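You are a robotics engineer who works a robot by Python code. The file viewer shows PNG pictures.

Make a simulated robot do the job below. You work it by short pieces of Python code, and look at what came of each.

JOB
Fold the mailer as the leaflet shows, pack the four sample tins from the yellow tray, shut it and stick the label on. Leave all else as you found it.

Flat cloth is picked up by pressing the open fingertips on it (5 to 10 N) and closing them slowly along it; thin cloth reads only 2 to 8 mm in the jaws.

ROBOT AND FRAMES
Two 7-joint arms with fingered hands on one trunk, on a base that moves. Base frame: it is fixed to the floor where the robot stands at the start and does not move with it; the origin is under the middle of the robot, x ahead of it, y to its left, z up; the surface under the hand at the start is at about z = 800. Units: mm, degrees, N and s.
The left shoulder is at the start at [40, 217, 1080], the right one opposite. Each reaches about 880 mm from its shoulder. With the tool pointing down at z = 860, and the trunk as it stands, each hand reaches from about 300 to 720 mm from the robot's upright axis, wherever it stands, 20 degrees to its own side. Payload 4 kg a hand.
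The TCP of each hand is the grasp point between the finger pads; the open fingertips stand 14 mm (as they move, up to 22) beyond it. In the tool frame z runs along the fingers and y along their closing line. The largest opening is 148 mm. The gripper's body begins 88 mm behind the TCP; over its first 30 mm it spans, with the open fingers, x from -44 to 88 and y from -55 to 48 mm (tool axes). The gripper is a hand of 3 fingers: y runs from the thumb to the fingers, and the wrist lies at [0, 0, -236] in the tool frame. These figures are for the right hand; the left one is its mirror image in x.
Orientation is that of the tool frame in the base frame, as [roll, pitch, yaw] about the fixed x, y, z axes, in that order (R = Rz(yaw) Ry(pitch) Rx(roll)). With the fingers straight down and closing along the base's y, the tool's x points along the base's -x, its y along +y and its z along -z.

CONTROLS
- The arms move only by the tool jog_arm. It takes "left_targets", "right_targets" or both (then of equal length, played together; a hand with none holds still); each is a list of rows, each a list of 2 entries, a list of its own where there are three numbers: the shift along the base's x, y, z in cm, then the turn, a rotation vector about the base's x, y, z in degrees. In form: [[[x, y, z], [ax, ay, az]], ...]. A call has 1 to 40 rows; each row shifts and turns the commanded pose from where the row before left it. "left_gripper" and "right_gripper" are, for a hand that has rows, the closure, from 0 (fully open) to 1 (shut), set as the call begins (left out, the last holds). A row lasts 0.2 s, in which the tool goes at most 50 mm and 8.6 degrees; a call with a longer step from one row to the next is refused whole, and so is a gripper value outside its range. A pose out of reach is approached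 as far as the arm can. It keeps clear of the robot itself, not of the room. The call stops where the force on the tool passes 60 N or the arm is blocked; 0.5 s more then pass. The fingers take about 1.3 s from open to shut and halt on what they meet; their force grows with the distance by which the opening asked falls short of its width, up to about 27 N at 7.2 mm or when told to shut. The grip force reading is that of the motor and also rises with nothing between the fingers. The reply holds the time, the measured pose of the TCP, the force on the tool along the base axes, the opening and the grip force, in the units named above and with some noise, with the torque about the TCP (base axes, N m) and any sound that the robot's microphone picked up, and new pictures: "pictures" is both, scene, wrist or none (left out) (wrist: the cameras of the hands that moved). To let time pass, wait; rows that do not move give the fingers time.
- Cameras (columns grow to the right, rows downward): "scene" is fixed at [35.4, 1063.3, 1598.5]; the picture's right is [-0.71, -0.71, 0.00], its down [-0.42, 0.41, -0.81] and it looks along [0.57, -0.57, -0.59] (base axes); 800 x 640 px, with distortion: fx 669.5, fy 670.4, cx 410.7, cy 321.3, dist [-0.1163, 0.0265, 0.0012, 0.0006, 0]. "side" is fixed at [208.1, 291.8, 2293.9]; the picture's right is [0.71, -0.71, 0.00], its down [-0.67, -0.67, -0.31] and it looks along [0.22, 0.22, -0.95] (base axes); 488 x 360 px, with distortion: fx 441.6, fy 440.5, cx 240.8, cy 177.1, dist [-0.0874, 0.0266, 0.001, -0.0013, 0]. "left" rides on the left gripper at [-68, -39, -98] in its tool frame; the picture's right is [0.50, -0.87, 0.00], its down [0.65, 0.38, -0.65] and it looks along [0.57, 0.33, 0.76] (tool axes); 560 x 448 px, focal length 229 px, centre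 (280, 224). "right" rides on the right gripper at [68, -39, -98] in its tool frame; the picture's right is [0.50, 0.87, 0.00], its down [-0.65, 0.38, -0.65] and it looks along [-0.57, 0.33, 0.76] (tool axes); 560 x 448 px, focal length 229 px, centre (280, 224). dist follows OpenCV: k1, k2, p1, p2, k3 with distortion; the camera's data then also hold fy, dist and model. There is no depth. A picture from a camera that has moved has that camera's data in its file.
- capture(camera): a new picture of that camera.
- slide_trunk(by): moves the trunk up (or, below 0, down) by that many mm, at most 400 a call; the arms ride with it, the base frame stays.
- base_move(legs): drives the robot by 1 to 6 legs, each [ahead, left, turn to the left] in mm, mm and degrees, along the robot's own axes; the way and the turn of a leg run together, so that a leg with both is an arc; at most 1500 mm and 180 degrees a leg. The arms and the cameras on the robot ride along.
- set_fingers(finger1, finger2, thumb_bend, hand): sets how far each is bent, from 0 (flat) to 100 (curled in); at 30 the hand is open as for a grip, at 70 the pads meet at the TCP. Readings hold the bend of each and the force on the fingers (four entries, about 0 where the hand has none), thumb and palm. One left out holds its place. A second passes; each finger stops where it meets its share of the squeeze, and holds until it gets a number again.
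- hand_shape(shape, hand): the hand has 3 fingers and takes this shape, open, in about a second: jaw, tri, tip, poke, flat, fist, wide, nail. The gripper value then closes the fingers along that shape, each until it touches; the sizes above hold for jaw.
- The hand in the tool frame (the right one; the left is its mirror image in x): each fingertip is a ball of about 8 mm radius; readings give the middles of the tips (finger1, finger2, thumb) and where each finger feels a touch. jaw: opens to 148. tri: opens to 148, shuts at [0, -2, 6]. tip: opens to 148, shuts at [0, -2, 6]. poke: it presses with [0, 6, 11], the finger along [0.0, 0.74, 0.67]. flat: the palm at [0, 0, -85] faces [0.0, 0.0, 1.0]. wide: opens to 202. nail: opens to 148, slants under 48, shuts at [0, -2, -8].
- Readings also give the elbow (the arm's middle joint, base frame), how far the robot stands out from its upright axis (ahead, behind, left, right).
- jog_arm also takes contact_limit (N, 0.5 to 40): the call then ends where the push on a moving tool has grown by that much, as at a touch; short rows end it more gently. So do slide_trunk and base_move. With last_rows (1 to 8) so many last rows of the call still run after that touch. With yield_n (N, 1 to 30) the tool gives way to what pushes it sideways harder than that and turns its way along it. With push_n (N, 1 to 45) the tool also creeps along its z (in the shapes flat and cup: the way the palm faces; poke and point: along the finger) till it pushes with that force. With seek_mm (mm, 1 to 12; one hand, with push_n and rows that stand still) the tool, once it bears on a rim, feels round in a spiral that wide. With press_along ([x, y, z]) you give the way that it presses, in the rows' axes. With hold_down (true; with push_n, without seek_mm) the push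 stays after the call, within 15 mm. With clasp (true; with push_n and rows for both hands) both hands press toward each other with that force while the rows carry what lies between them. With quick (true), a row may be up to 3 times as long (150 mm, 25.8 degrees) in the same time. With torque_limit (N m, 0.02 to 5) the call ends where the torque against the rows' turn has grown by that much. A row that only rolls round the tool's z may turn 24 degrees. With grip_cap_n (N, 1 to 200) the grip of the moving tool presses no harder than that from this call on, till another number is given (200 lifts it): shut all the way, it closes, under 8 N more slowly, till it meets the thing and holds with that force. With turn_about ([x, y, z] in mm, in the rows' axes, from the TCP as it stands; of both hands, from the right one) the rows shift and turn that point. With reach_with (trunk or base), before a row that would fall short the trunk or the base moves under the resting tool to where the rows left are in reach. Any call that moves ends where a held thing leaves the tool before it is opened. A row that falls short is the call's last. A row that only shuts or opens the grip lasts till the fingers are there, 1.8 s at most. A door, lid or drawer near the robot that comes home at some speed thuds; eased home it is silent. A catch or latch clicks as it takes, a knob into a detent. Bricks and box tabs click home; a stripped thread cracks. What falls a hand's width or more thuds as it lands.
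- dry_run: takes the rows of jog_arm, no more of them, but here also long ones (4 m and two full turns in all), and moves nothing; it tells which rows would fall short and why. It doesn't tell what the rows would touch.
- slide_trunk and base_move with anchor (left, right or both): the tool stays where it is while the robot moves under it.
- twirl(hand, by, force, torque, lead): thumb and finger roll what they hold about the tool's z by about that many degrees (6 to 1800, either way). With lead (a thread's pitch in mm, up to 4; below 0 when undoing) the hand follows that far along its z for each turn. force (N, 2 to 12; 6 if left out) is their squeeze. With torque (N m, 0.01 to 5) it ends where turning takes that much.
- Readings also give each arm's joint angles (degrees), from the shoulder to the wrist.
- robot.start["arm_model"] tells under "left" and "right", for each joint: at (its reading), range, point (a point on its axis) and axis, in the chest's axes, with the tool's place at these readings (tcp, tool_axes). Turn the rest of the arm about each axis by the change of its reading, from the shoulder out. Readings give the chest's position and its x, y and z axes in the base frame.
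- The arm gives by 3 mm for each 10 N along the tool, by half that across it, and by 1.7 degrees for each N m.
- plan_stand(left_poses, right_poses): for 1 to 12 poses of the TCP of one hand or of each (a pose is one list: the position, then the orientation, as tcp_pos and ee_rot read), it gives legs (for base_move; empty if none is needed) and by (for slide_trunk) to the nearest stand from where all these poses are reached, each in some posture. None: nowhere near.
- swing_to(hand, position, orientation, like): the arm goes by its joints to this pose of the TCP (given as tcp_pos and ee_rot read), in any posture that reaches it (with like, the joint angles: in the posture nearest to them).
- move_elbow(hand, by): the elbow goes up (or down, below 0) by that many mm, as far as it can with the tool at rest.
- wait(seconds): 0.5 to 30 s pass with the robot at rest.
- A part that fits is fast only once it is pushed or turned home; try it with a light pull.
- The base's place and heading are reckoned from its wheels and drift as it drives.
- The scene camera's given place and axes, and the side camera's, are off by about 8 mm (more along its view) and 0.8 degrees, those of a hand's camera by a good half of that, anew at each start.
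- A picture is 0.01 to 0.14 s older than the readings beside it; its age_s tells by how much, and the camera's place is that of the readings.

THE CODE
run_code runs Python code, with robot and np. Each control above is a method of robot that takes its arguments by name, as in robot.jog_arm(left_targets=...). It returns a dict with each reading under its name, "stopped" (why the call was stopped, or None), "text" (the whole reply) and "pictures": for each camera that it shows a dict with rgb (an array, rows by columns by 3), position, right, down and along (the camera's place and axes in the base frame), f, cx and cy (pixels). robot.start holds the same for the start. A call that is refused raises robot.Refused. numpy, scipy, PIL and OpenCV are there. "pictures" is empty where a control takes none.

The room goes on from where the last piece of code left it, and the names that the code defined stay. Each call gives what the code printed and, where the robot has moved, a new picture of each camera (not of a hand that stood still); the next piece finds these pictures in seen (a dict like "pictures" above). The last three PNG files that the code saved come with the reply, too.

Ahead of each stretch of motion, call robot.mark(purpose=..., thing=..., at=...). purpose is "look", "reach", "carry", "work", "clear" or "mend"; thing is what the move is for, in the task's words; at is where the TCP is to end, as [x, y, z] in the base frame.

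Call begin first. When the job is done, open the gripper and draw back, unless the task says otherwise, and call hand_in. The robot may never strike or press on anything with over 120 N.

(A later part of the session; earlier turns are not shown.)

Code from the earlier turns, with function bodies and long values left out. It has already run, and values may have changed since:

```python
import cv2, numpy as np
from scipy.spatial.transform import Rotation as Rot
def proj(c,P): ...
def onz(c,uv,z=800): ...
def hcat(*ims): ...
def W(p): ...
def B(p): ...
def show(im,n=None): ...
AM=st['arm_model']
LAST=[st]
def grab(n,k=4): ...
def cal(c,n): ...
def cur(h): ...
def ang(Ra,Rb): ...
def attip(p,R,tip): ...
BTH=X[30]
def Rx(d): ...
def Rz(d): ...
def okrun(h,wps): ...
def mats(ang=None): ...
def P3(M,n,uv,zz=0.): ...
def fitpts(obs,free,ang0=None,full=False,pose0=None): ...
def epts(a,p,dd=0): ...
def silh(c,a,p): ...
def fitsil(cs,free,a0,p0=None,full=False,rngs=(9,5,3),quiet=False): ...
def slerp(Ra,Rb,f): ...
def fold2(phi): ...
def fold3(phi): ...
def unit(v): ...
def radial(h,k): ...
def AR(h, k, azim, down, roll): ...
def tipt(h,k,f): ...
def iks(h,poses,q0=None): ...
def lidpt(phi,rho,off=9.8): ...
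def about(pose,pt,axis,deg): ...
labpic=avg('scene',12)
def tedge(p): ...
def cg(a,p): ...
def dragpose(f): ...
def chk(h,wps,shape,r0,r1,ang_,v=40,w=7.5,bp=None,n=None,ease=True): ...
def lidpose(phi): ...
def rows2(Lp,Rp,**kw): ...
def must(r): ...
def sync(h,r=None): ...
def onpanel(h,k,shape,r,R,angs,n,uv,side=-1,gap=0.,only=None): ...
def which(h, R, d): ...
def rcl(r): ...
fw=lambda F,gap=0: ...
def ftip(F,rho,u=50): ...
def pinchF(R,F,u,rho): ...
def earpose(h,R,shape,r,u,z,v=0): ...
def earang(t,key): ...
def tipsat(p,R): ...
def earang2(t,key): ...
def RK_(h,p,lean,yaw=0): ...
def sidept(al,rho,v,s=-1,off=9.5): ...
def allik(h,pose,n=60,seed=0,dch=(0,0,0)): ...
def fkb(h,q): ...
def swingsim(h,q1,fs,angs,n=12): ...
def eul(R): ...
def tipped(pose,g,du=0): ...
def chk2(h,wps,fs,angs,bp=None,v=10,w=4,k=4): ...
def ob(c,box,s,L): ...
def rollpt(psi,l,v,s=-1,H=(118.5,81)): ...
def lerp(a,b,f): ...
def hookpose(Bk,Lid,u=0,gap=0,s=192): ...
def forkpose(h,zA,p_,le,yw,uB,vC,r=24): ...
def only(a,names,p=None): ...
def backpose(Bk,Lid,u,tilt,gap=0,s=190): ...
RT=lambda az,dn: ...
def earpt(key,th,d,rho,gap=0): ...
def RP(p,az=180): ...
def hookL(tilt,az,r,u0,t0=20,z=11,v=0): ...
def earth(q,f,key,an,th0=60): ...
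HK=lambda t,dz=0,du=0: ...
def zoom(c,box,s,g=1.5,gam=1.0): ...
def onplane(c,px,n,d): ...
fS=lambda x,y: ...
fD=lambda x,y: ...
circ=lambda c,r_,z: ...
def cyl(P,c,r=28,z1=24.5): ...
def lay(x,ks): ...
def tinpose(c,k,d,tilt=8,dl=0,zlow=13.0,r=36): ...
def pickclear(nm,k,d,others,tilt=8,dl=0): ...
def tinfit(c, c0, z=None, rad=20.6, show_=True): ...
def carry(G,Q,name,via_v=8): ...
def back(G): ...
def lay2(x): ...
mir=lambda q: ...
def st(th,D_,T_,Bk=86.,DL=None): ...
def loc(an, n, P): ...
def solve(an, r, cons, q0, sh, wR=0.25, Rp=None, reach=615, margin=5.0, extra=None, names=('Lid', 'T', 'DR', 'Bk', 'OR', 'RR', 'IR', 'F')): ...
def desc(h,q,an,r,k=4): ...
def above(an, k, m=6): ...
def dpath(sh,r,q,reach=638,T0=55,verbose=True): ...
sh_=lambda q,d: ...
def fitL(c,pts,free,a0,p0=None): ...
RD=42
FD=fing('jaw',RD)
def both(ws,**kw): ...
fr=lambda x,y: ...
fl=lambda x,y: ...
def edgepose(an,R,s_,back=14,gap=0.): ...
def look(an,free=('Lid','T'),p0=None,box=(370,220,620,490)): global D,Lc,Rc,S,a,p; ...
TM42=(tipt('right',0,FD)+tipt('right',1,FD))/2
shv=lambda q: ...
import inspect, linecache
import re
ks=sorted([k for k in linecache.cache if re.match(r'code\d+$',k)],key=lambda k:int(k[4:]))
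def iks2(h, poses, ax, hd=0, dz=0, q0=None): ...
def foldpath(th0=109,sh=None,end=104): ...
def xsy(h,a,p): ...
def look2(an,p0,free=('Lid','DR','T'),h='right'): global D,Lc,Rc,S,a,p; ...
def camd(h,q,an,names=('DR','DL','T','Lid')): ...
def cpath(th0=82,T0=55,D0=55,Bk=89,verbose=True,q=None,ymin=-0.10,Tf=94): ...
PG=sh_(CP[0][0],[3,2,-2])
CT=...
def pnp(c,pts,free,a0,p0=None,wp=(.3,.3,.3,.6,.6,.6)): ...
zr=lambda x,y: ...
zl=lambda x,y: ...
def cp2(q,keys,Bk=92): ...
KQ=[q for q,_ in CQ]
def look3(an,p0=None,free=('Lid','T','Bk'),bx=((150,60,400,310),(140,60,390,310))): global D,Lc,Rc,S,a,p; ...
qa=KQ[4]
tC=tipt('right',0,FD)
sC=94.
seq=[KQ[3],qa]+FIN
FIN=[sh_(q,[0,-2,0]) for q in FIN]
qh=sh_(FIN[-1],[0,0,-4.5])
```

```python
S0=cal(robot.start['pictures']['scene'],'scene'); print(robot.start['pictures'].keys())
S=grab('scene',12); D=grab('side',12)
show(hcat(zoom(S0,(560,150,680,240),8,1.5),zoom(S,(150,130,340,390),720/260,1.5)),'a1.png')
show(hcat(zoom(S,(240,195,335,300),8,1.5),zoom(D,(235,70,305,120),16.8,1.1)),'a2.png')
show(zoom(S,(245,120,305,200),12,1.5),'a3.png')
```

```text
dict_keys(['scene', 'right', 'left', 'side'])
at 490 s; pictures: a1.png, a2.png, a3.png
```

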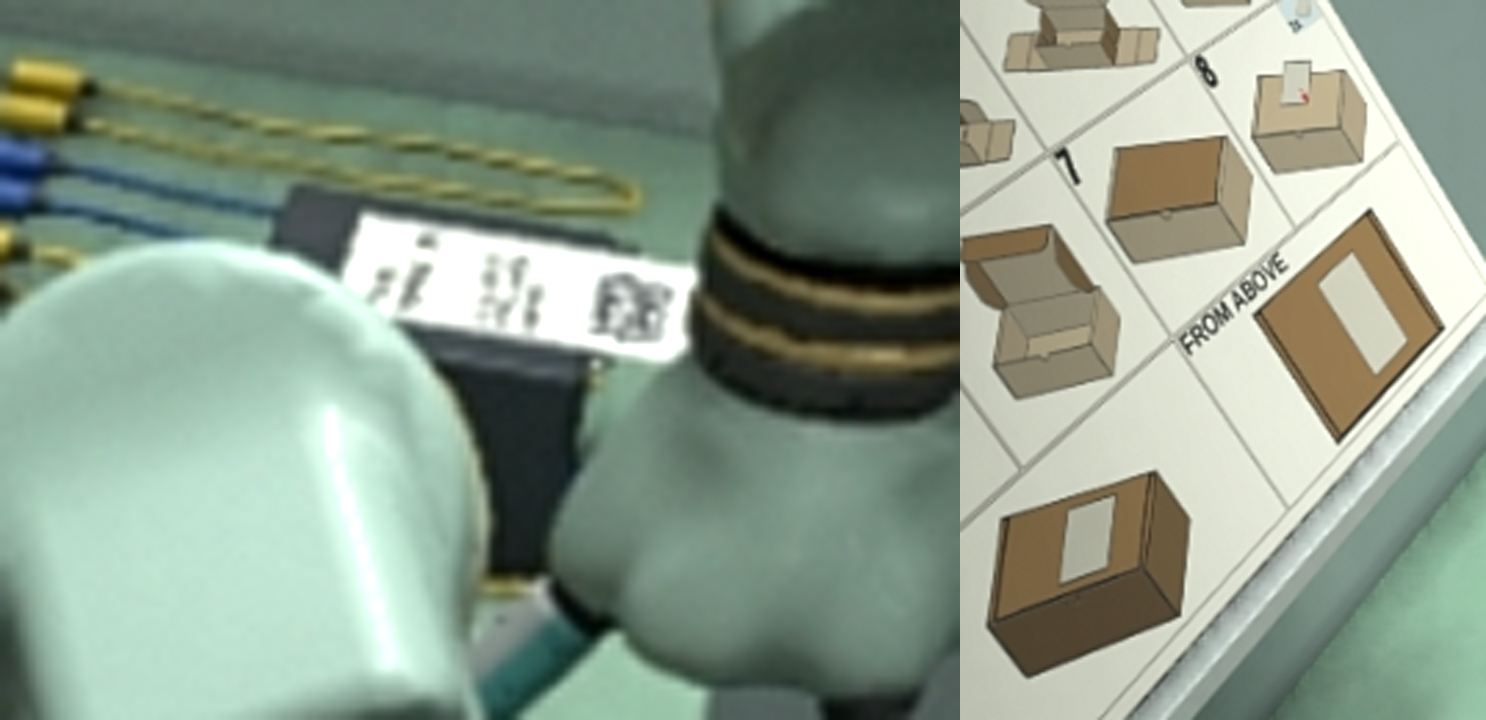

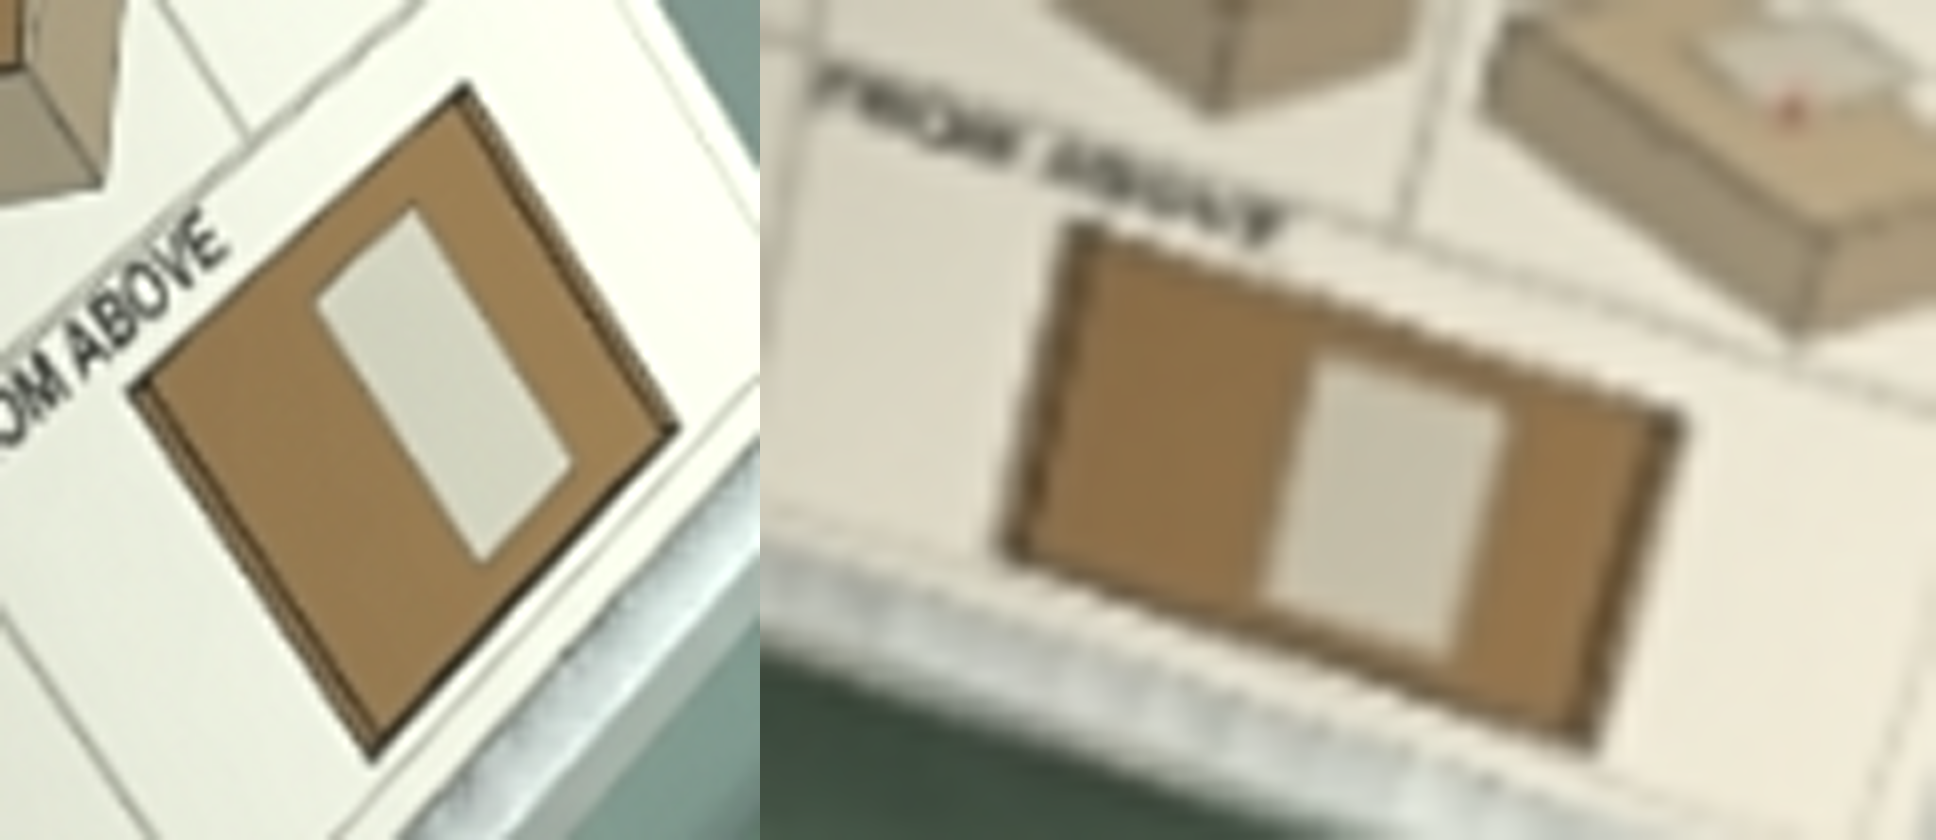

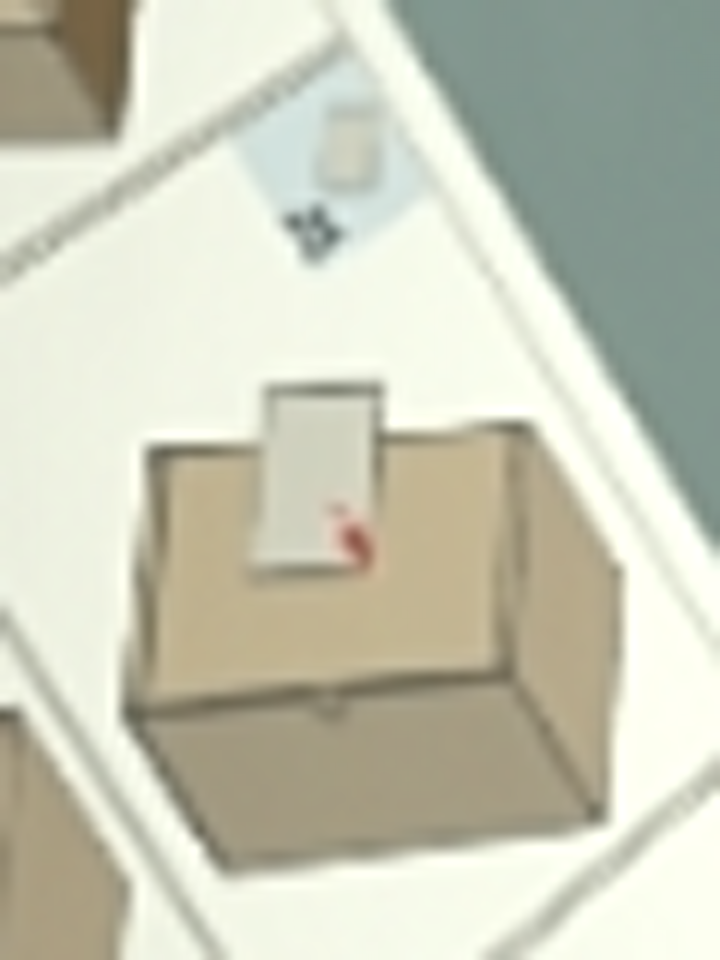

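```python
for src,lab in (([(128,391),(467,82),(680,428),(372,762)],[(313,302),(414,203),(576,462),(483,567)]),([(1062,219),(1690,413),(1597,752),(997,558)],[(1315,350),(1510,408),(1453,664),(1260,600)])):
    Hh=cv2.getPerspectiveTransform(np.float32(src),np.float32([(-121,77.5),(121,77.5),(121,-77.5),(-121,-77.5)]))
    L_=cv2.perspectiveTransform(np.float32([lab]),Hh)[0]; print(L_.round(1).tolist(),L_.mean(0).round(1))
cams=[(k,v) for k,v in globals().items() if isinstance(v,dict) and 'rgb' in v and v['rgb'].shape[1]==800]
print([k for k,_ in cams])
show(np.vstack([np.hstack([zoom(v,(570,160,670,235),3,1.5) for k,v in (cams+cams*20)[i*5:i*5+5]]) for i in range(min(4,(len(cams)+4)//5))]),'a1.png')
```

```text
[[-17.600000381469727, 56.400001525878906], [58.099998474121094, 57.599998474121094], [58.099998474121094, -56.29999923706055], [-17.299999237060547, -58.0]] [20.3 -0.1]
[[-17.700000762939453, 55.70000076293945], [57.400001525878906, 56.79999923706055], [60.099998474121094, -59.29999923706055], [-17.200000762939453, -58.5]] [20.6 -1.3]
['sc0', 'big', 'S', 'S1', 'raw2s', 'Sa', 'Sb', 'labpic', 'S0']
at 490 s; pictures: a1.png
```

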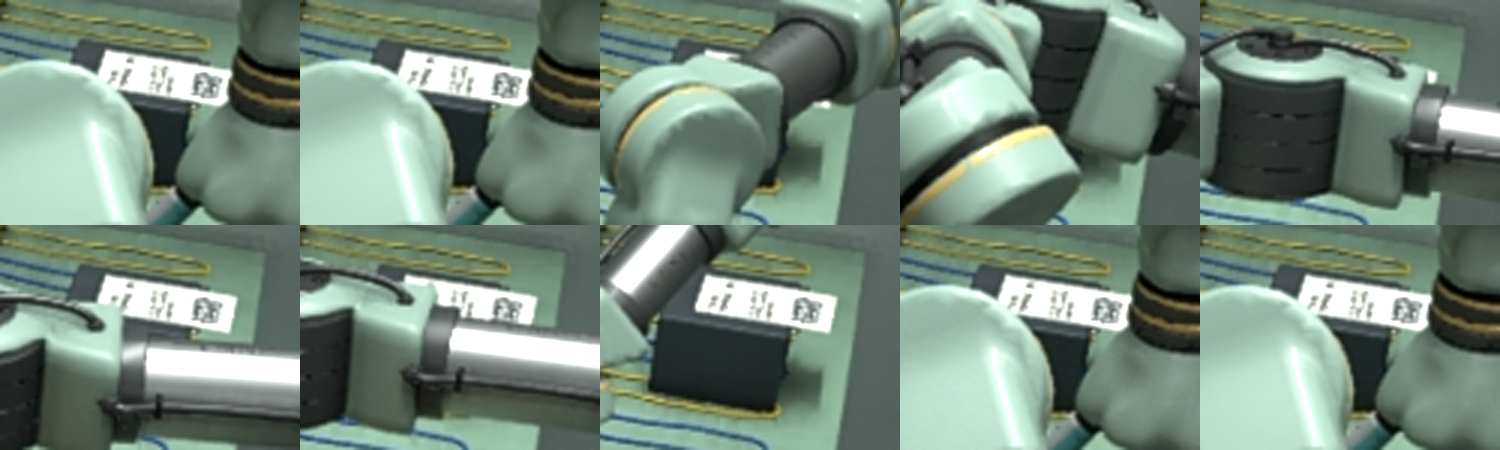

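```python
show(zoom(labpic,(570,160,670,235),14,1.6,0.8),'a1.png')
print(labpic['position'],S['position'],D['position'])
show(hcat(zoom(D,(400,180,488,360),5,1.2),zoom(S,(380,120,700,330),900/210,1.5)),'a2.png')
```

```text
[  35.4 1063.3 1598.5] [  23.21 1065.13 1603.27] [ 205.02  297.54 2281.3 ]
at 490 s; pictures: a1.png, a2.png
```

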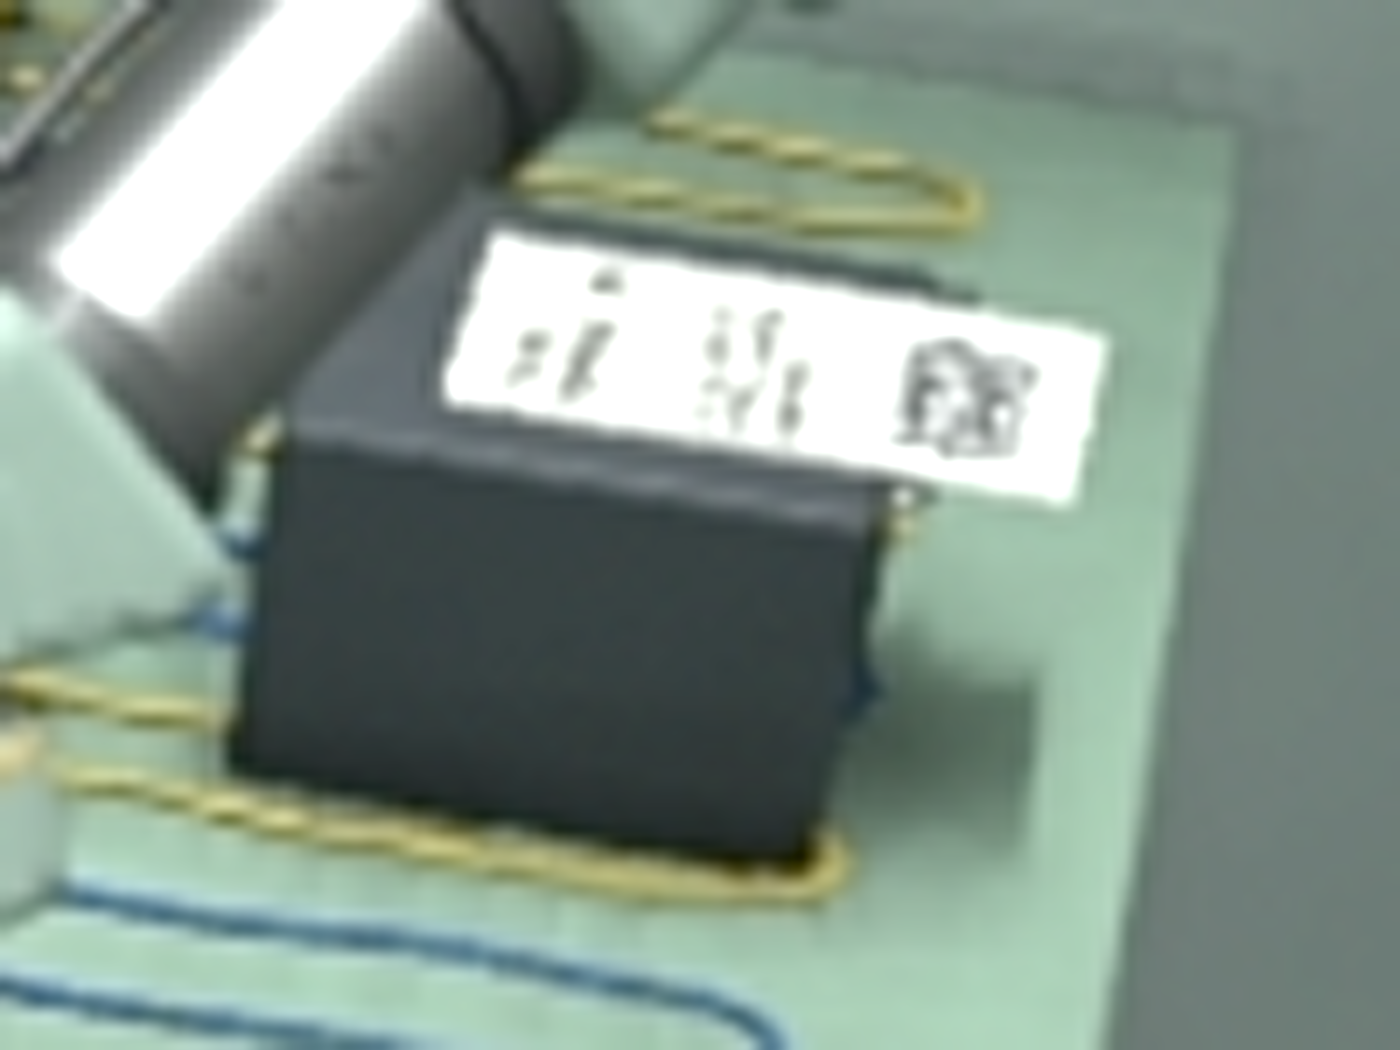

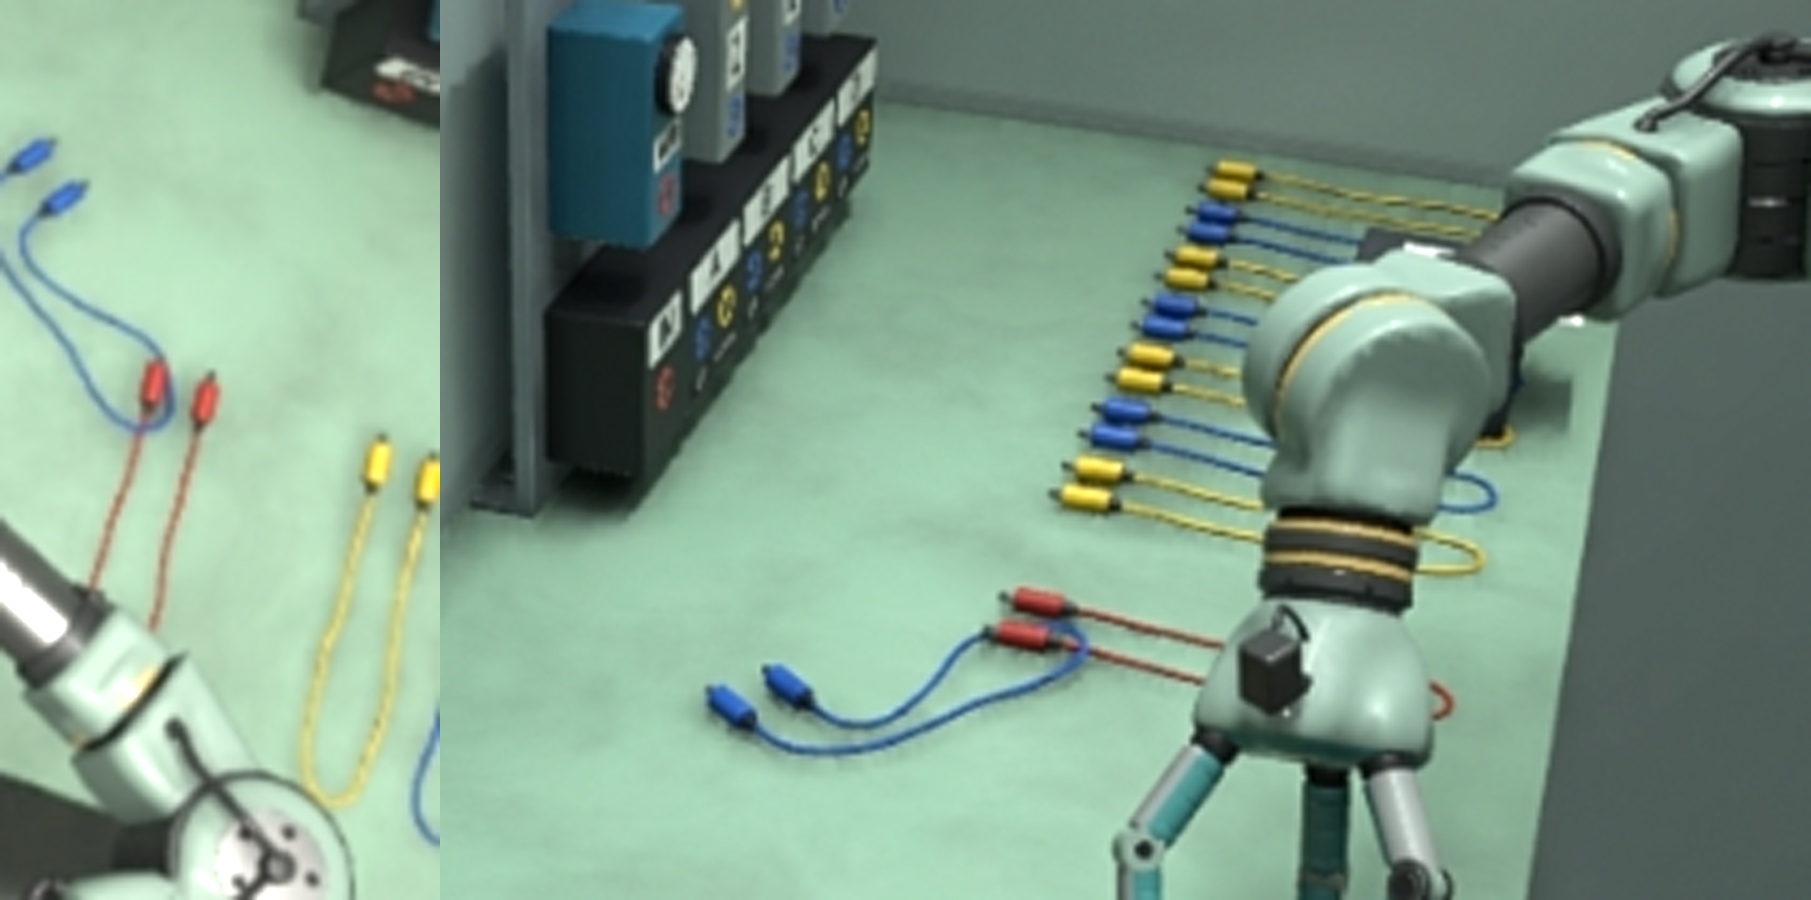

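```python
LP=cal(labpic,'scene'); zz=lambda x,y:(570+(x+.5)/14-.5,160+(y+.5)/14-.5); ZT=W([0,0,-1.7])[2]; print(ZT)
b1=B(onz(LP,zz(228,768),ZT)); b2=B(onz(LP,zz(815,868),ZT)); print('bottom',b1.round(),b2.round())
for b,px in((b1,(283,432)),(b2,(880,522))):
    hs=np.arange(40,120,.5); e=[np.linalg.norm(proj(LP,W([[b[0],b[1],h]]))[0]-zz(*px)) for h in hs]; print('h',hs[np.argmin(e)],min(e))
for h in (70,76,82):
    Lq=np.array([B(onz(LP,zz(*px),W([0,0,h])[2])) for px in((441,400),(493,230),(1110,337),(1073,505))]); print(h,Lq.round().tolist(),np.linalg.norm(Lq-np.roll(Lq,-1,0),axis=1).round(1),'disp',[B(onz(LP,zz(*px),W([0,0,h])[2])).round().tolist() for px in((283,428),(470,180),(935,268),(890,505))])
print('table edge',[B(onz(LP,zz(*px),ZT)).round().tolist() for px in((1110,1030),(1170,600),(1238,128),(740,48))])
print('back wall corner',B(onz(S,(480,144),ZT)).round(),'panel',B(onz(S,(427,233),ZT)).round(),B(onz(S,(478,168),ZT)).round())
r=LAST[0]; print(r['text'])
```

```text
800.3222573951527
bottom [821. 115.  -2.] [834.   7.  -2.]
h 67.0 0.2240711874269516
h 68.5 0.16775056823791848
70 [[843.0, 91.0, 70.0], [924.0, 102.0, 70.0], [934.0, -14.0, 70.0], [856.0, -23.0, 70.0]] [ 81.6 116.4  78.3 114.7] disp [[817.0, 114.0, 70.0], [945.0, 112.0, 70.0], [949.0, 22.0, 70.0], [839.0, 7.0, 70.0]]
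76 [[830.0, 89.0, 76.0], [910.0, 99.0, 76.0], [920.0, -16.0, 76.0], [842.0, -24.0, 76.0]] [ 81.  115.5  77.6 113.8] disp [[804.0, 111.0, 76.0], [931.0, 109.0, 76.0], [935.0, 20.0, 76.0], [826.0, 5.0, 76.0]]
82 [[816.0, 86.0, 82.0], [896.0, 97.0, 82.0], [906.0, -17.0, 82.0], [829.0, -26.0, 82.0]] [ 80.3 114.5  77.  112.8] disp [[791.0, 109.0, 82.0], [917.0, 107.0, 82.0], [920.0, 18.0, 82.0], [813.0, 3.0, 82.0]]
table edge [[798.0, -55.0, -2.0], [982.0, -30.0, -2.0], [1226.0, 3.0, -2.0], [1215.0, 110.0, -2.0]]
back wall corner [1146.  555.   -2.] panel [536. 438.  -2.] [965. 484.  -2.]
clock: 490.2
left_tcp_pos: [385.2, 480.3, 915.8]
left_ee_rot: [-153.2, 25.2, 144.6]
left_force: [-0.2, -0.4, 0.6]
left_wrist_torque: [0.02, 0.03, -0.03]
left_grip_width: 66.8
left_finger_force: 0.1
left_shape: wide
left_bend: [52.0, 52.0, 52.0]
left_finger forces: [0.0, 0.1, 0.0, 0.0, 0.0, 0.1]
left_fingertips: [[-35.9, 21.7, 6.2], [36.2, 20.6, 6.2], [-0.3, -42.0, 6.7]]
left_joint angles: [51.0, 49.3, -44.9, 111.3, 133.3, -106.2, 117.4]
left_elbow: [127.6, 725.0, 1022.8]
right_tcp_pos: [448.6, 270.1, 915.3]
right_ee_rot: [-153.3, -25.2, 70.7]
right_force: [0.6, -0.5, -0.2]
right_wrist_torque: [0.02, -0.02, 0.0]
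right_grip_width: 67.4
right_finger_force: 0.0
right_shape: jaw
right_bend: [51.0, 52.0, 52.0]
right_finger forces: [0.0, 0.0, 0.0, 0.0, 0.0, 0.1]
right_fingertips: [[35.5, 22.6, 5.9], [-35.6, 20.3, 5.3], [0.0, -42.1, 5.3]]
right_joint angles: [83.7, 42.8, -92.3, 114.5, -94.0, 65.1, -101.4]
right_elbow: [485.2, -128.3, 1132.9]
left joints allow a turn about the tool's z of: [330.0, -70.0]
right joints allow a turn about the tool's z of: [280.0, -70.0]
trunk travel left (down, up): [-335.0, 171.0]
robot x, y, heading: [39.3, 193.7, 18.1]
stands out: [507.0, 276.0, 561.0, 507.0]
chest position: [41.8, 194.0, 1165.9]
chest axes: [[0.9505, 0.3108, -0.0042], [-0.3108, 0.9505, -0.0004], [0.0038, 0.0017, 1.0]]
at 490 s; pictures: none, as the robot has not moved
```

```python
print('start',B(np.zeros(3)).round())
def RH(az,pitch):   # thumb on top, tool pointing to az, pitch below level
    a_=np.radians(az); d=np.radians(pitch); z=np.array([np.cos(a_)*np.cos(d),np.sin(a_)*np.cos(d),-np.sin(d)]); x=np.array([np.sin(a_),-np.cos(a_),0]); return np.c_[x,np.cross(z,x),z]
print(RH(90,0).round(2))
rng=np.random.default_rng(0)
def best(h,pose,ax,hd,dz,n=25,q0=None):
    lo,hi=np.array(AM[h]['range']).T; res=[]
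    for i in range(n):
        q0_=rng.uniform(lo+20,hi-20) if (q0 is None or i) else q0
        o,shd=iks2(h,[pose],ax,hd,dz,q0_); q,e,el=o[0]
        if e<2: res.append((round(float(np.min(np.minimum(np.array(q)-lo,hi-np.array(q))))),q,el))
    return sorted(res,reverse=True)[:4],shd.round()
for yaw in (0,15):
    pick=(np.array([893,-8,72.]),RH(95.6+yaw,0)); plc=(np.array([20,-45,104.]),Rx(-16)@RH(90+yaw,0))
    for ax,hd,dz in (([330,-620],0,-100),([300,-640],0,-150)):
        print(yaw,ax,hd,dz)
        for nm,ps in(('pick',pick),('place',plc)):
            b,shd=best('right',ps,ax,hd,dz,14); print('  ',nm,round(np.linalg.norm(ps[0]-236*ps[1][:,2]-shd)),b)
```

```text
start [ 231. -561. -802.]
[[ 1.  0.  0.]
 [-0. -0.  1.]
 [ 0. -1. -0.]]
0 [330, -620] 0 -100
   pick 535 [(64, [11, 58, -4, 80, -44, 14, -85], [859, -516, 79]), (61, [16, 38, 24, 80, -103, 44, -67], [782, -477, 1]), (61, [16, 38, 23, 80, -102, 43, -67], [785, -479, 3]), (34, [72, 11, 105, 80, 57, -124, 120], [646, -249, 146])]
   place 621 []
0 [300, -640] 0 -150
   pick 554 [(45, [77, 77, -102, 74, -100, -30, 28], [868, -495, 183]), (39, [79, 16, 104, 73, 46, -119, 117], [646, -266, 140]), (37, [69, 14, 91, 73, 58, -115, 126], [640, -278, 92]), (30, [88, 76, -117, 74, -94, -34, 27], [867, -488, 197])]
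   place 600 []
15 [330, -620] 0 -100
   pick 586 [(59, [24, 45, 18, 61, -85, 63, -93], [813, -454, 44]), (59, [23, 60, -13, 61, -38, 46, -107], [862, -482, 102]), (59, [23, 46, 15, 61, -82, 61, -94], [818, -458, 48]), (37, [42, 26, 59, 61, 97, -103, 135], [730, -358, 38])]
   place 574 []
15 [300, -640] 0 -150
   pick 607 [(50, [36, 60, -16, 52, -50, 54, -101], [832, -469, 77]), (49, [39, 41, 30, 51, -112, 81, -96], [772, -414, 27]), (38, [73, 71, -96, 51, 18, 53, -134], [855, -462, 167]), (19, [64, 71, -81, 52, -145, -51, 78], [855, -467, 153])]
   place 555 []
at 490 s; pictures: none, as the robot has not moved
```

```python
for yaw in (0,20):
    plc=(np.array([20,-45,104.]),Rx(-16)@RH(90+yaw,0))
    for ax,hd,dz in (([0,-660],0,-100),([120,-680],5,-100),([220,-680],10,-100),([300,-680],25,-100)):
        b,shd=best('right',plc,ax,hd,dz,12); print(yaw,ax,hd,round(np.linalg.norm(plc[0]-236*plc[1][:,2]-shd)),b[:3])
pick=(np.array([893,-8,72.]),RH(95.6,0))
for ax,hd,dz in (([300,-660],0,-100),([300,-640],-10,-100),([260,-600],-15,-100),([400,-620],5,-100)):
    b,shd=best('right',pick,ax,hd,dz,12); print('pick',ax,hd,round(np.linalg.norm(pick[0]-236*pick[1][:,2]-shd)),b[:3])
```

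```text
0 [0, -660] 0 414 [(32, [58, 14, -69, 112, 27, -114, -74], [282, -311, 80]), (27, [67, 17, -81, 112, 137, 116, 42], [296, -290, 130]), (27, [41, 4, -48, 112, 126, 105, 12], [224, -365, 3])]
0 [120, -680] 5 481 [(20, [52, -3, -59, 95, 122, 110, 24], [267, -332, 52]), (7, [37, -16, -38, 95, -11, -92, -115], [198, -407, 2]), (3, [116, -17, -144, 95, 67, -87, -9], [183, -315, 392])]
0 [220, -680] 10 536 [(17, [76, -6, -89, 79, 41, -117, -49], [300, -273, 178]), (13, [59, -10, -66, 79, 122, 112, 33], [285, -315, 92]), (11, [56, -12, -61, 79, 9, -109, -79], [279, -326, 79])]
0 [300, -680] 25 550 [(21, [86, -2, -104, 75, 60, -121, -32], [290, -243, 235]), (17, [60, -6, -61, 75, 115, 118, 32], [289, -291, 97]), (15, [56, -8, -54, 75, 7, -114, -75], [283, -306, 81])]
20 [0, -660] 0 395 [(27, [74, 30, -89, 117, 23, -79, -69], [376, -304, 171]), (27, [64, 29, -77, 117, 24, -79, -80], [371, -318, 127]), (4, [43, 19, -47, 117, 160, 80, 24], [314, -365, 20])]
20 [120, -680] 5 445 [(33, [51, 10, -58, 105, 18, -85, -97], [345, -328, 48]), (17, [42, 3, -45, 105, 147, 83, 19], [307, -363, 8]), (12, [64, 15, -76, 105, 152, 87, 52], [374, -290, 115])]
20 [220, -680] 10 487 [(21, [50, -2, -54, 94, 10, -86, -100], [342, -327, 41])]
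20 [300, -680] 25 493 [(34, [66, 11, -74, 92, 24, -101, -66], [376, -232, 124]), (26, [98, 6, -121, 92, 47, -95, -28], [342, -216, 299]), (25, [50, 2, -49, 92, 131, 93, 31], [349, -294, 42])]
pick [300, -660] 0 582 [(46, [29, 37, 24, 63, 104, -51, 126], [748, -462, 27]), (44, [38, 25, 47, 63, 88, -72, 128], [695, -407, 25]), (3, [76, 69, -111, 63, 66, 41, -169], [851, -473, 216])]
pick [300, -640] -10 591 [(46, [66, 58, -88, 59, -118, -30, 39], [846, -492, 177]), (46, [50, 55, -54, 59, 3, 22, -126], [835, -504, 129]), (34, [54, 11, 62, 59, 72, -87, 121], [666, -368, 66])]
pick [260, -600] -15 606 [(50, [43, 27, 18, 52, -109, 61, -93], [713, -434, 49]), (49, [43, 42, -17, 51, -63, 40, -95], [764, -477, 79]), (42, [48, 19, 40, 51, 88, -76, 122], [683, -396, 55])]
pick [400, -620] 5 480 [(48, [19, 81, -46, 96, -66, -33, -17], [967, -487, 197]), (48, [1, 75, -20, 96, -69, -23, -26], [962, -503, 161]), (45, [67, 83, -102, 96, -61, -42, -10], [967, -467, 230])]
at 490 s; pictures: none, as the robot has not moved
```

```python
def stand():
    x,y,t=LAST[0]['robot x, y, heading']; return B(np.array([x,y,0]))[:2],t-BTH
def rel(q,ax,hd):   # pose that, from the present stand, is like q from the stand (ax,hd)
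    a0,h0=stand(); Rd=Rz(h0-hd); return np.r_[a0,0]+Rd@(q[0]-np.r_[ax,0]),Rd@q[1]
def interp(h,q0,ws,v=45,w=8):
    out=[]; 
    for q in ws:
        n=int(np.ceil(max(np.linalg.norm(q[0]-q0[0])/v,ang(q0[1],q[1])/w,1)))
        out+=[(q0[0]+(q[0]-q0[0])*f,slerp(q0[1],q[1],f)) for f in np.arange(1,n+1)/n]; q0=q
    return out
AP,HP=[480,-610],5.6; AQ,HQ=[-20,-640],0
up=sh_(cur('right'),[10,-10,45]); pre=rel((np.array([901,-85,72.]),RH(95.6,0)),AP,HP); pk=rel(pick,AP,HP); out_=rel((np.array([899,-60,170.]),RH(95.6,8)),AP,HP)
plc=rel((np.array([20,-45,104.]),RH(90,16)),AQ,HQ)
rv=Rot.from_matrix(pre[1]@up[1].T).as_rotvec(degrees=True); print(rv.round(),np.linalg.norm(rv))
for sgn in (1,-1):
    rv2=rv if sgn>0 else rv*(1-360/np.linalg.norm(rv))
    mids=[(up[0]+(pre[0]-up[0])*f+[0,0,70*np.sin(np.pi*f)],Rot.from_rotvec(rv2*f,degrees=True).as_matrix()@up[1]) for f in(.25,.5,.75)]
    seq=[up]+mids+[pre,pk,out_,sh_(plc,[0,0,60]),plc]; path=interp('right',cur('right'),seq,25,6)
    o=iks('right',path); print(sgn,okrun('right',seq)); 
    for x in o[::7]+[o[-1]]: print('  ',x)
```

```text
[  -2.   80. -110.] 135.93993795381465
1 OK
   ([86, 44, -91, 115, -92, 67, -102], 0, [505, -138, 341])
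   ([74, 71, -80, 124, -78, 46, -96], 0, [613, -280, 329])
   ([40, 89, -66, 123, 11, 15, -161], 0, [642, -390, 344])
   ([-27, 57, 8, 114, 26, 6, -168], 0, [586, -486, 177])
   ([-9, 39, 7, 99, 29, -3, -167], 0, [512, -436, 83])
   ([-11, 45, 18, 123, 39, -40, -149], 0, [540, -443, 109])
   ([8, 22, -3, 133, 25, -73, -140], 0, [413, -346, 33])
   ([18, -2, -21, 125, 4, -83, -139], 0, [254, -287, 25])
   ([16, -6, -30, 110, -12, -72, -131], 0, [223, -298, 25])
-1 row 3, 4, 5, 6, 7, 8, 9 (row 3: joint 7 at its end (1 is at the shoulder); short by 63.0 mm and 35.0 
   ([86, 44, -91, 115, -92, 67, -102], 0, [505, -138, 341])
   ([103, 35, -102, 103, -91, 98, -140], 0, [460, -113, 427])
   ([122, 18, -133, 102, -90, 99, -169], 4, [366, -114, 537])
   ([125, 9, -144, 121, -115, 99, -169], 26, [312, -114, 556])
   ([118, 6, -144, 138, -145, 120, -169], 110, [297, -91, 515])
   ([117, -8, -144, 141, -140, 121, -169], 268, [207, -94, 504])
   ([115, -20, -144, 141, -137, 121, -169], 422, [133, -111, 486])
   ([124, -20, -144, 141, -135, 113, -169], 414, [134, -134, 535])
   ([138, -20, -144, 141, -138, 91, -169], 325, [134, -183, 599])
   ([146, -20, -144, 141, -152, 76, -169], 254, [135, -216, 630])
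   ([142, -20, -144, 136, -161, 71, -169], 242, [134, -198, 614])
   ([139, -20, -144, 135, -161, 72, -169], 249, [134, -186, 603])
at 490 s; pictures: scene, side
```

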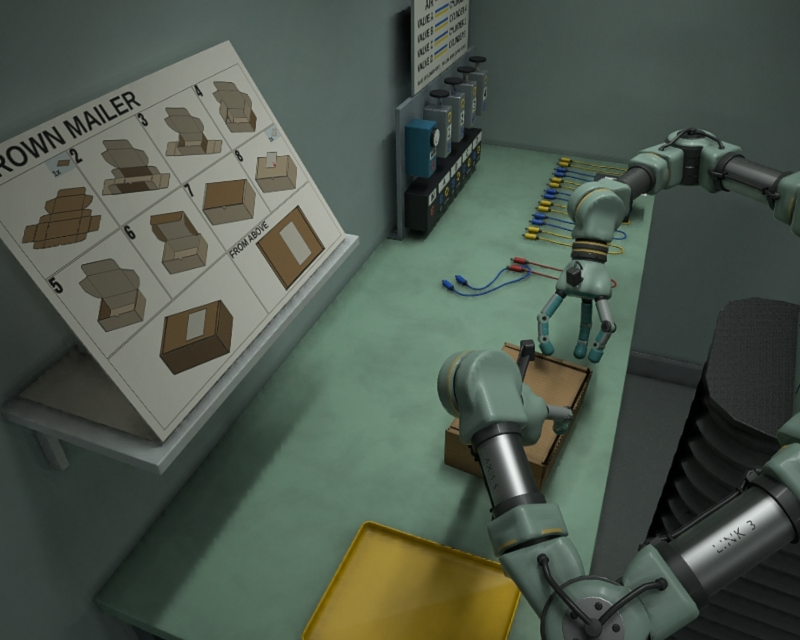

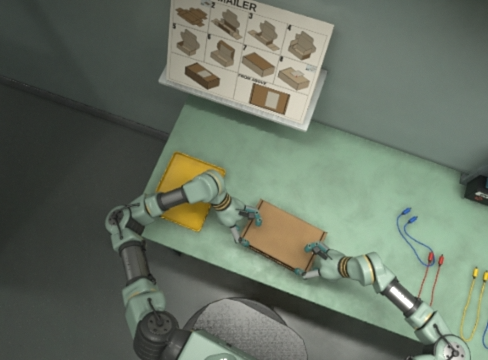

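```python
def ray(h,q,px,z):
    pos,ax=CT[h]; o=q[0]+q[1]@pos; d=q[1]@(ax[0]*(px[0]-280)/229+ax[1]*(px[1]-224)/229+ax[2]); return (o+d*(z-o[2])/d[2]).round()
for px in ((368,392),(440,410),(405,440)): print('left469',ray('left',mir(PG),px,-802),ray('left',mir(PG),px,-500))
HLo=mir(attip([117,-24,87.5],RP(50,179.5),TM42))
for px in ((295,352),(385,440),(385,400)): print('left427',ray('left',sh_(HLo,[18,-2,7]),px,-802))
S=grab('scene'); D=grab('side'); Lc=grab('left'); Rc=grab('right')
show(hcat(zoom(Rc,(0,0,560,448),1.4,2.5,.7),zoom(Lc,(0,0,560,448),1.4,2.5,.7)),'a1.png')
R0=robot.start['pictures']; show(hcat(zoom(R0['right'],(0,0,560,448),1.4,1.6,.8),zoom(R0['left'],(0,0,560,448),1.4,1.6,.8)),'a2.png')
print([B(onz(D,px,0)).round().tolist() for px in((0,359),(244,359),(487,359),(0,200))])
```

```text
left469 [ -248. -1399.  -802.] [-240. -989. -500.]
left469 [ -256. -2299.  -802.] [ -245. -1645.  -500.]
left469 [ -459. -1784.  -802.] [ -394. -1269.  -500.]
left427 [ -299. -1551.  -802.]
left427 [ -511. -4761.  -802.]
left427 [  -97. -3801.  -802.]
Traceback (most recent call last):
  File "code261", line 10, in <module>
    print([B(onz(D,px,0)).round().tolist() for px in((0,359),(244,359),(487,359),(0,200))])
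             ~~~^^^^^^^^
  File "code2", line 21, in onz
    d=ray(c,uv); t=(z-c['position'][2])/d[...,2]
TypeError: ray() missing 2 required positional arguments: 'px' and 'z'
at 490 s; pictures: a1.png, a2.png
```

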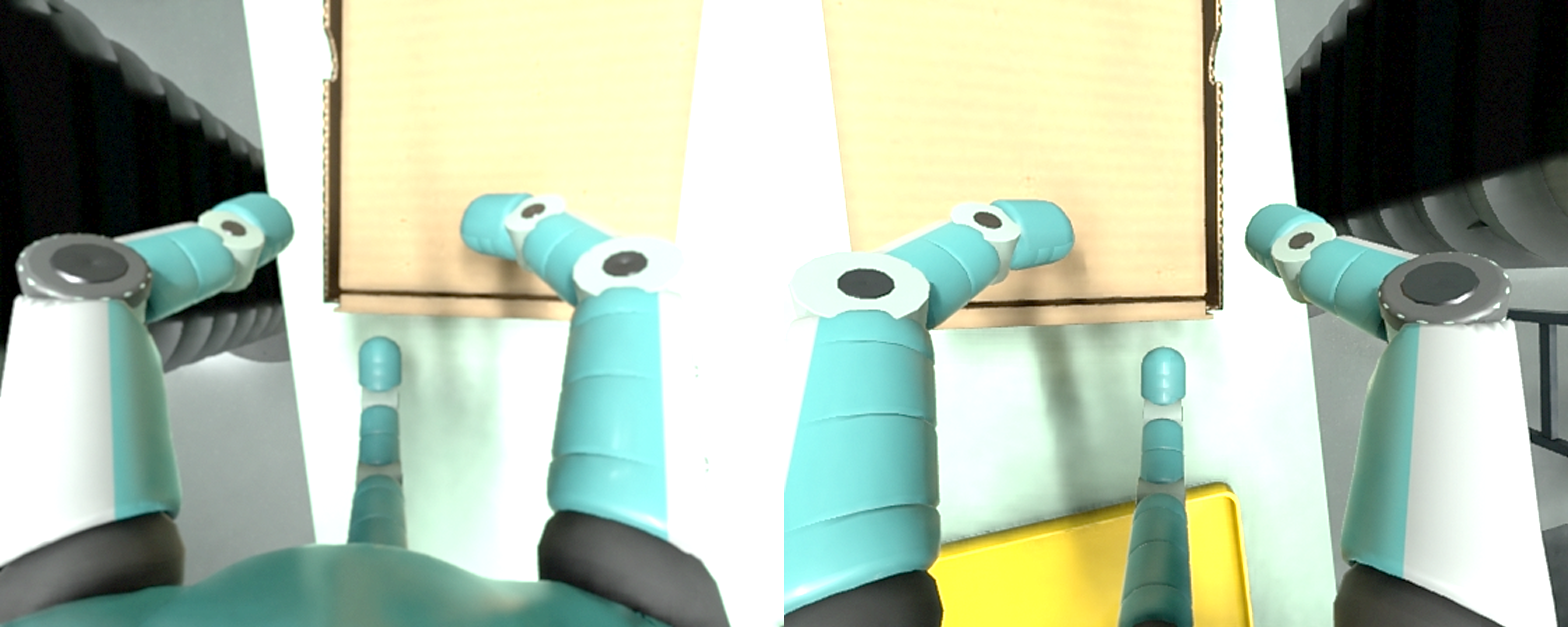

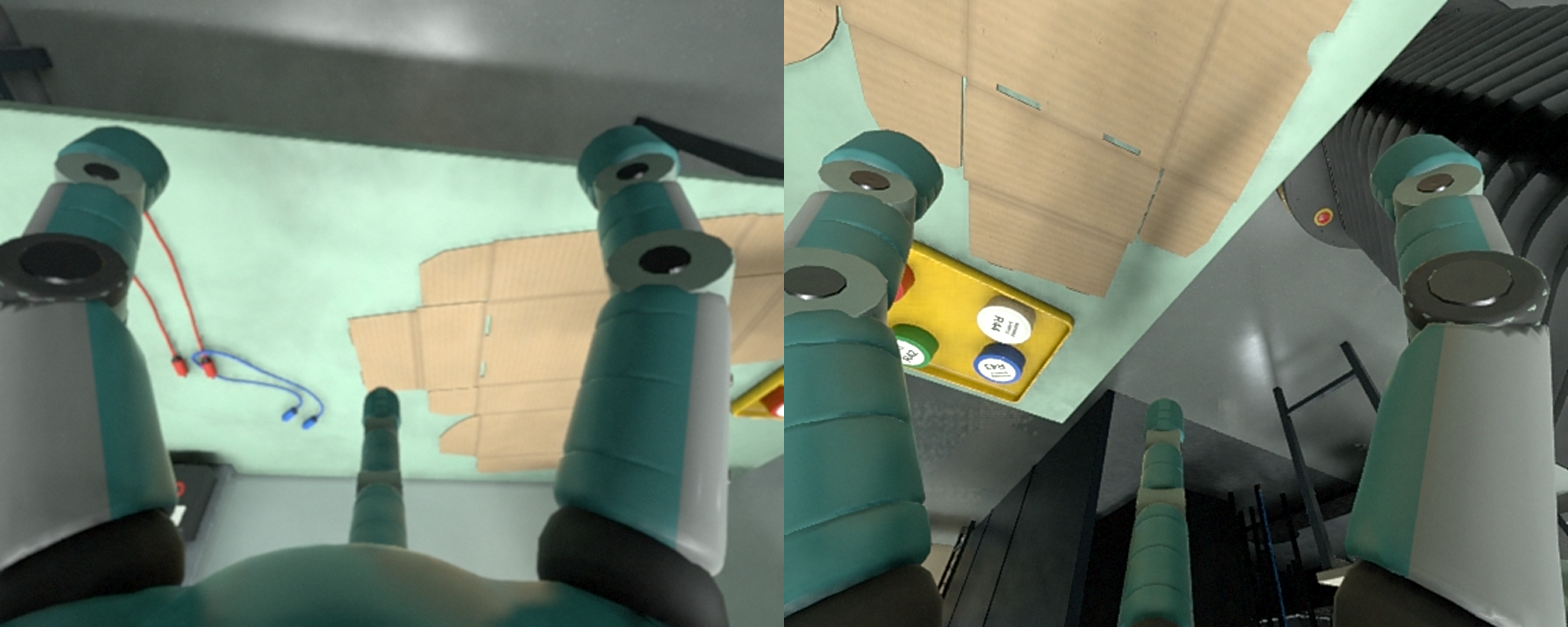

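```python
src=''.join(linecache.getlines('code2')); m=re.search(r'def ray\(.*?(?=\ndef |\Z)',src,re.S); print(m.group(0))
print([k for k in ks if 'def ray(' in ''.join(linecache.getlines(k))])
exec(m.group(0))
print([B(onz(D,px,0)).round().tolist() for px in((0,359),(244,359),(487,359))], B(onz(D,(300,300),ZT)).round())
show(zoom(R0['right'],(0,0,560,130),2.8,2.2,.8),'a1.png')
c=cal(R0['right'],'right'); print('table foot',[B(onz(c,px,0)).round().tolist() for px in((35,40),(455,85),(559,120))])
print(okrun('left',[sh_(cur('left'),[-10,-20,60])]))
```

```text
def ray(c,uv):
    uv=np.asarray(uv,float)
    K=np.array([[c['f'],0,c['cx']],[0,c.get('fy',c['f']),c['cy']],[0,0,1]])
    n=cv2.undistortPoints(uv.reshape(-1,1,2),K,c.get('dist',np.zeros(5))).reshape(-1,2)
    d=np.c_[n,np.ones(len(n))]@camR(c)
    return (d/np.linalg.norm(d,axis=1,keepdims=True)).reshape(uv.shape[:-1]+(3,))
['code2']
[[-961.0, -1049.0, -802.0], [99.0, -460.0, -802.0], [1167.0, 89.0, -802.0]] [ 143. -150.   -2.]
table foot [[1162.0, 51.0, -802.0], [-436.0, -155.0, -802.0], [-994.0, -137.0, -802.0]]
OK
at 490 s; pictures: scene, side, a1.png
```

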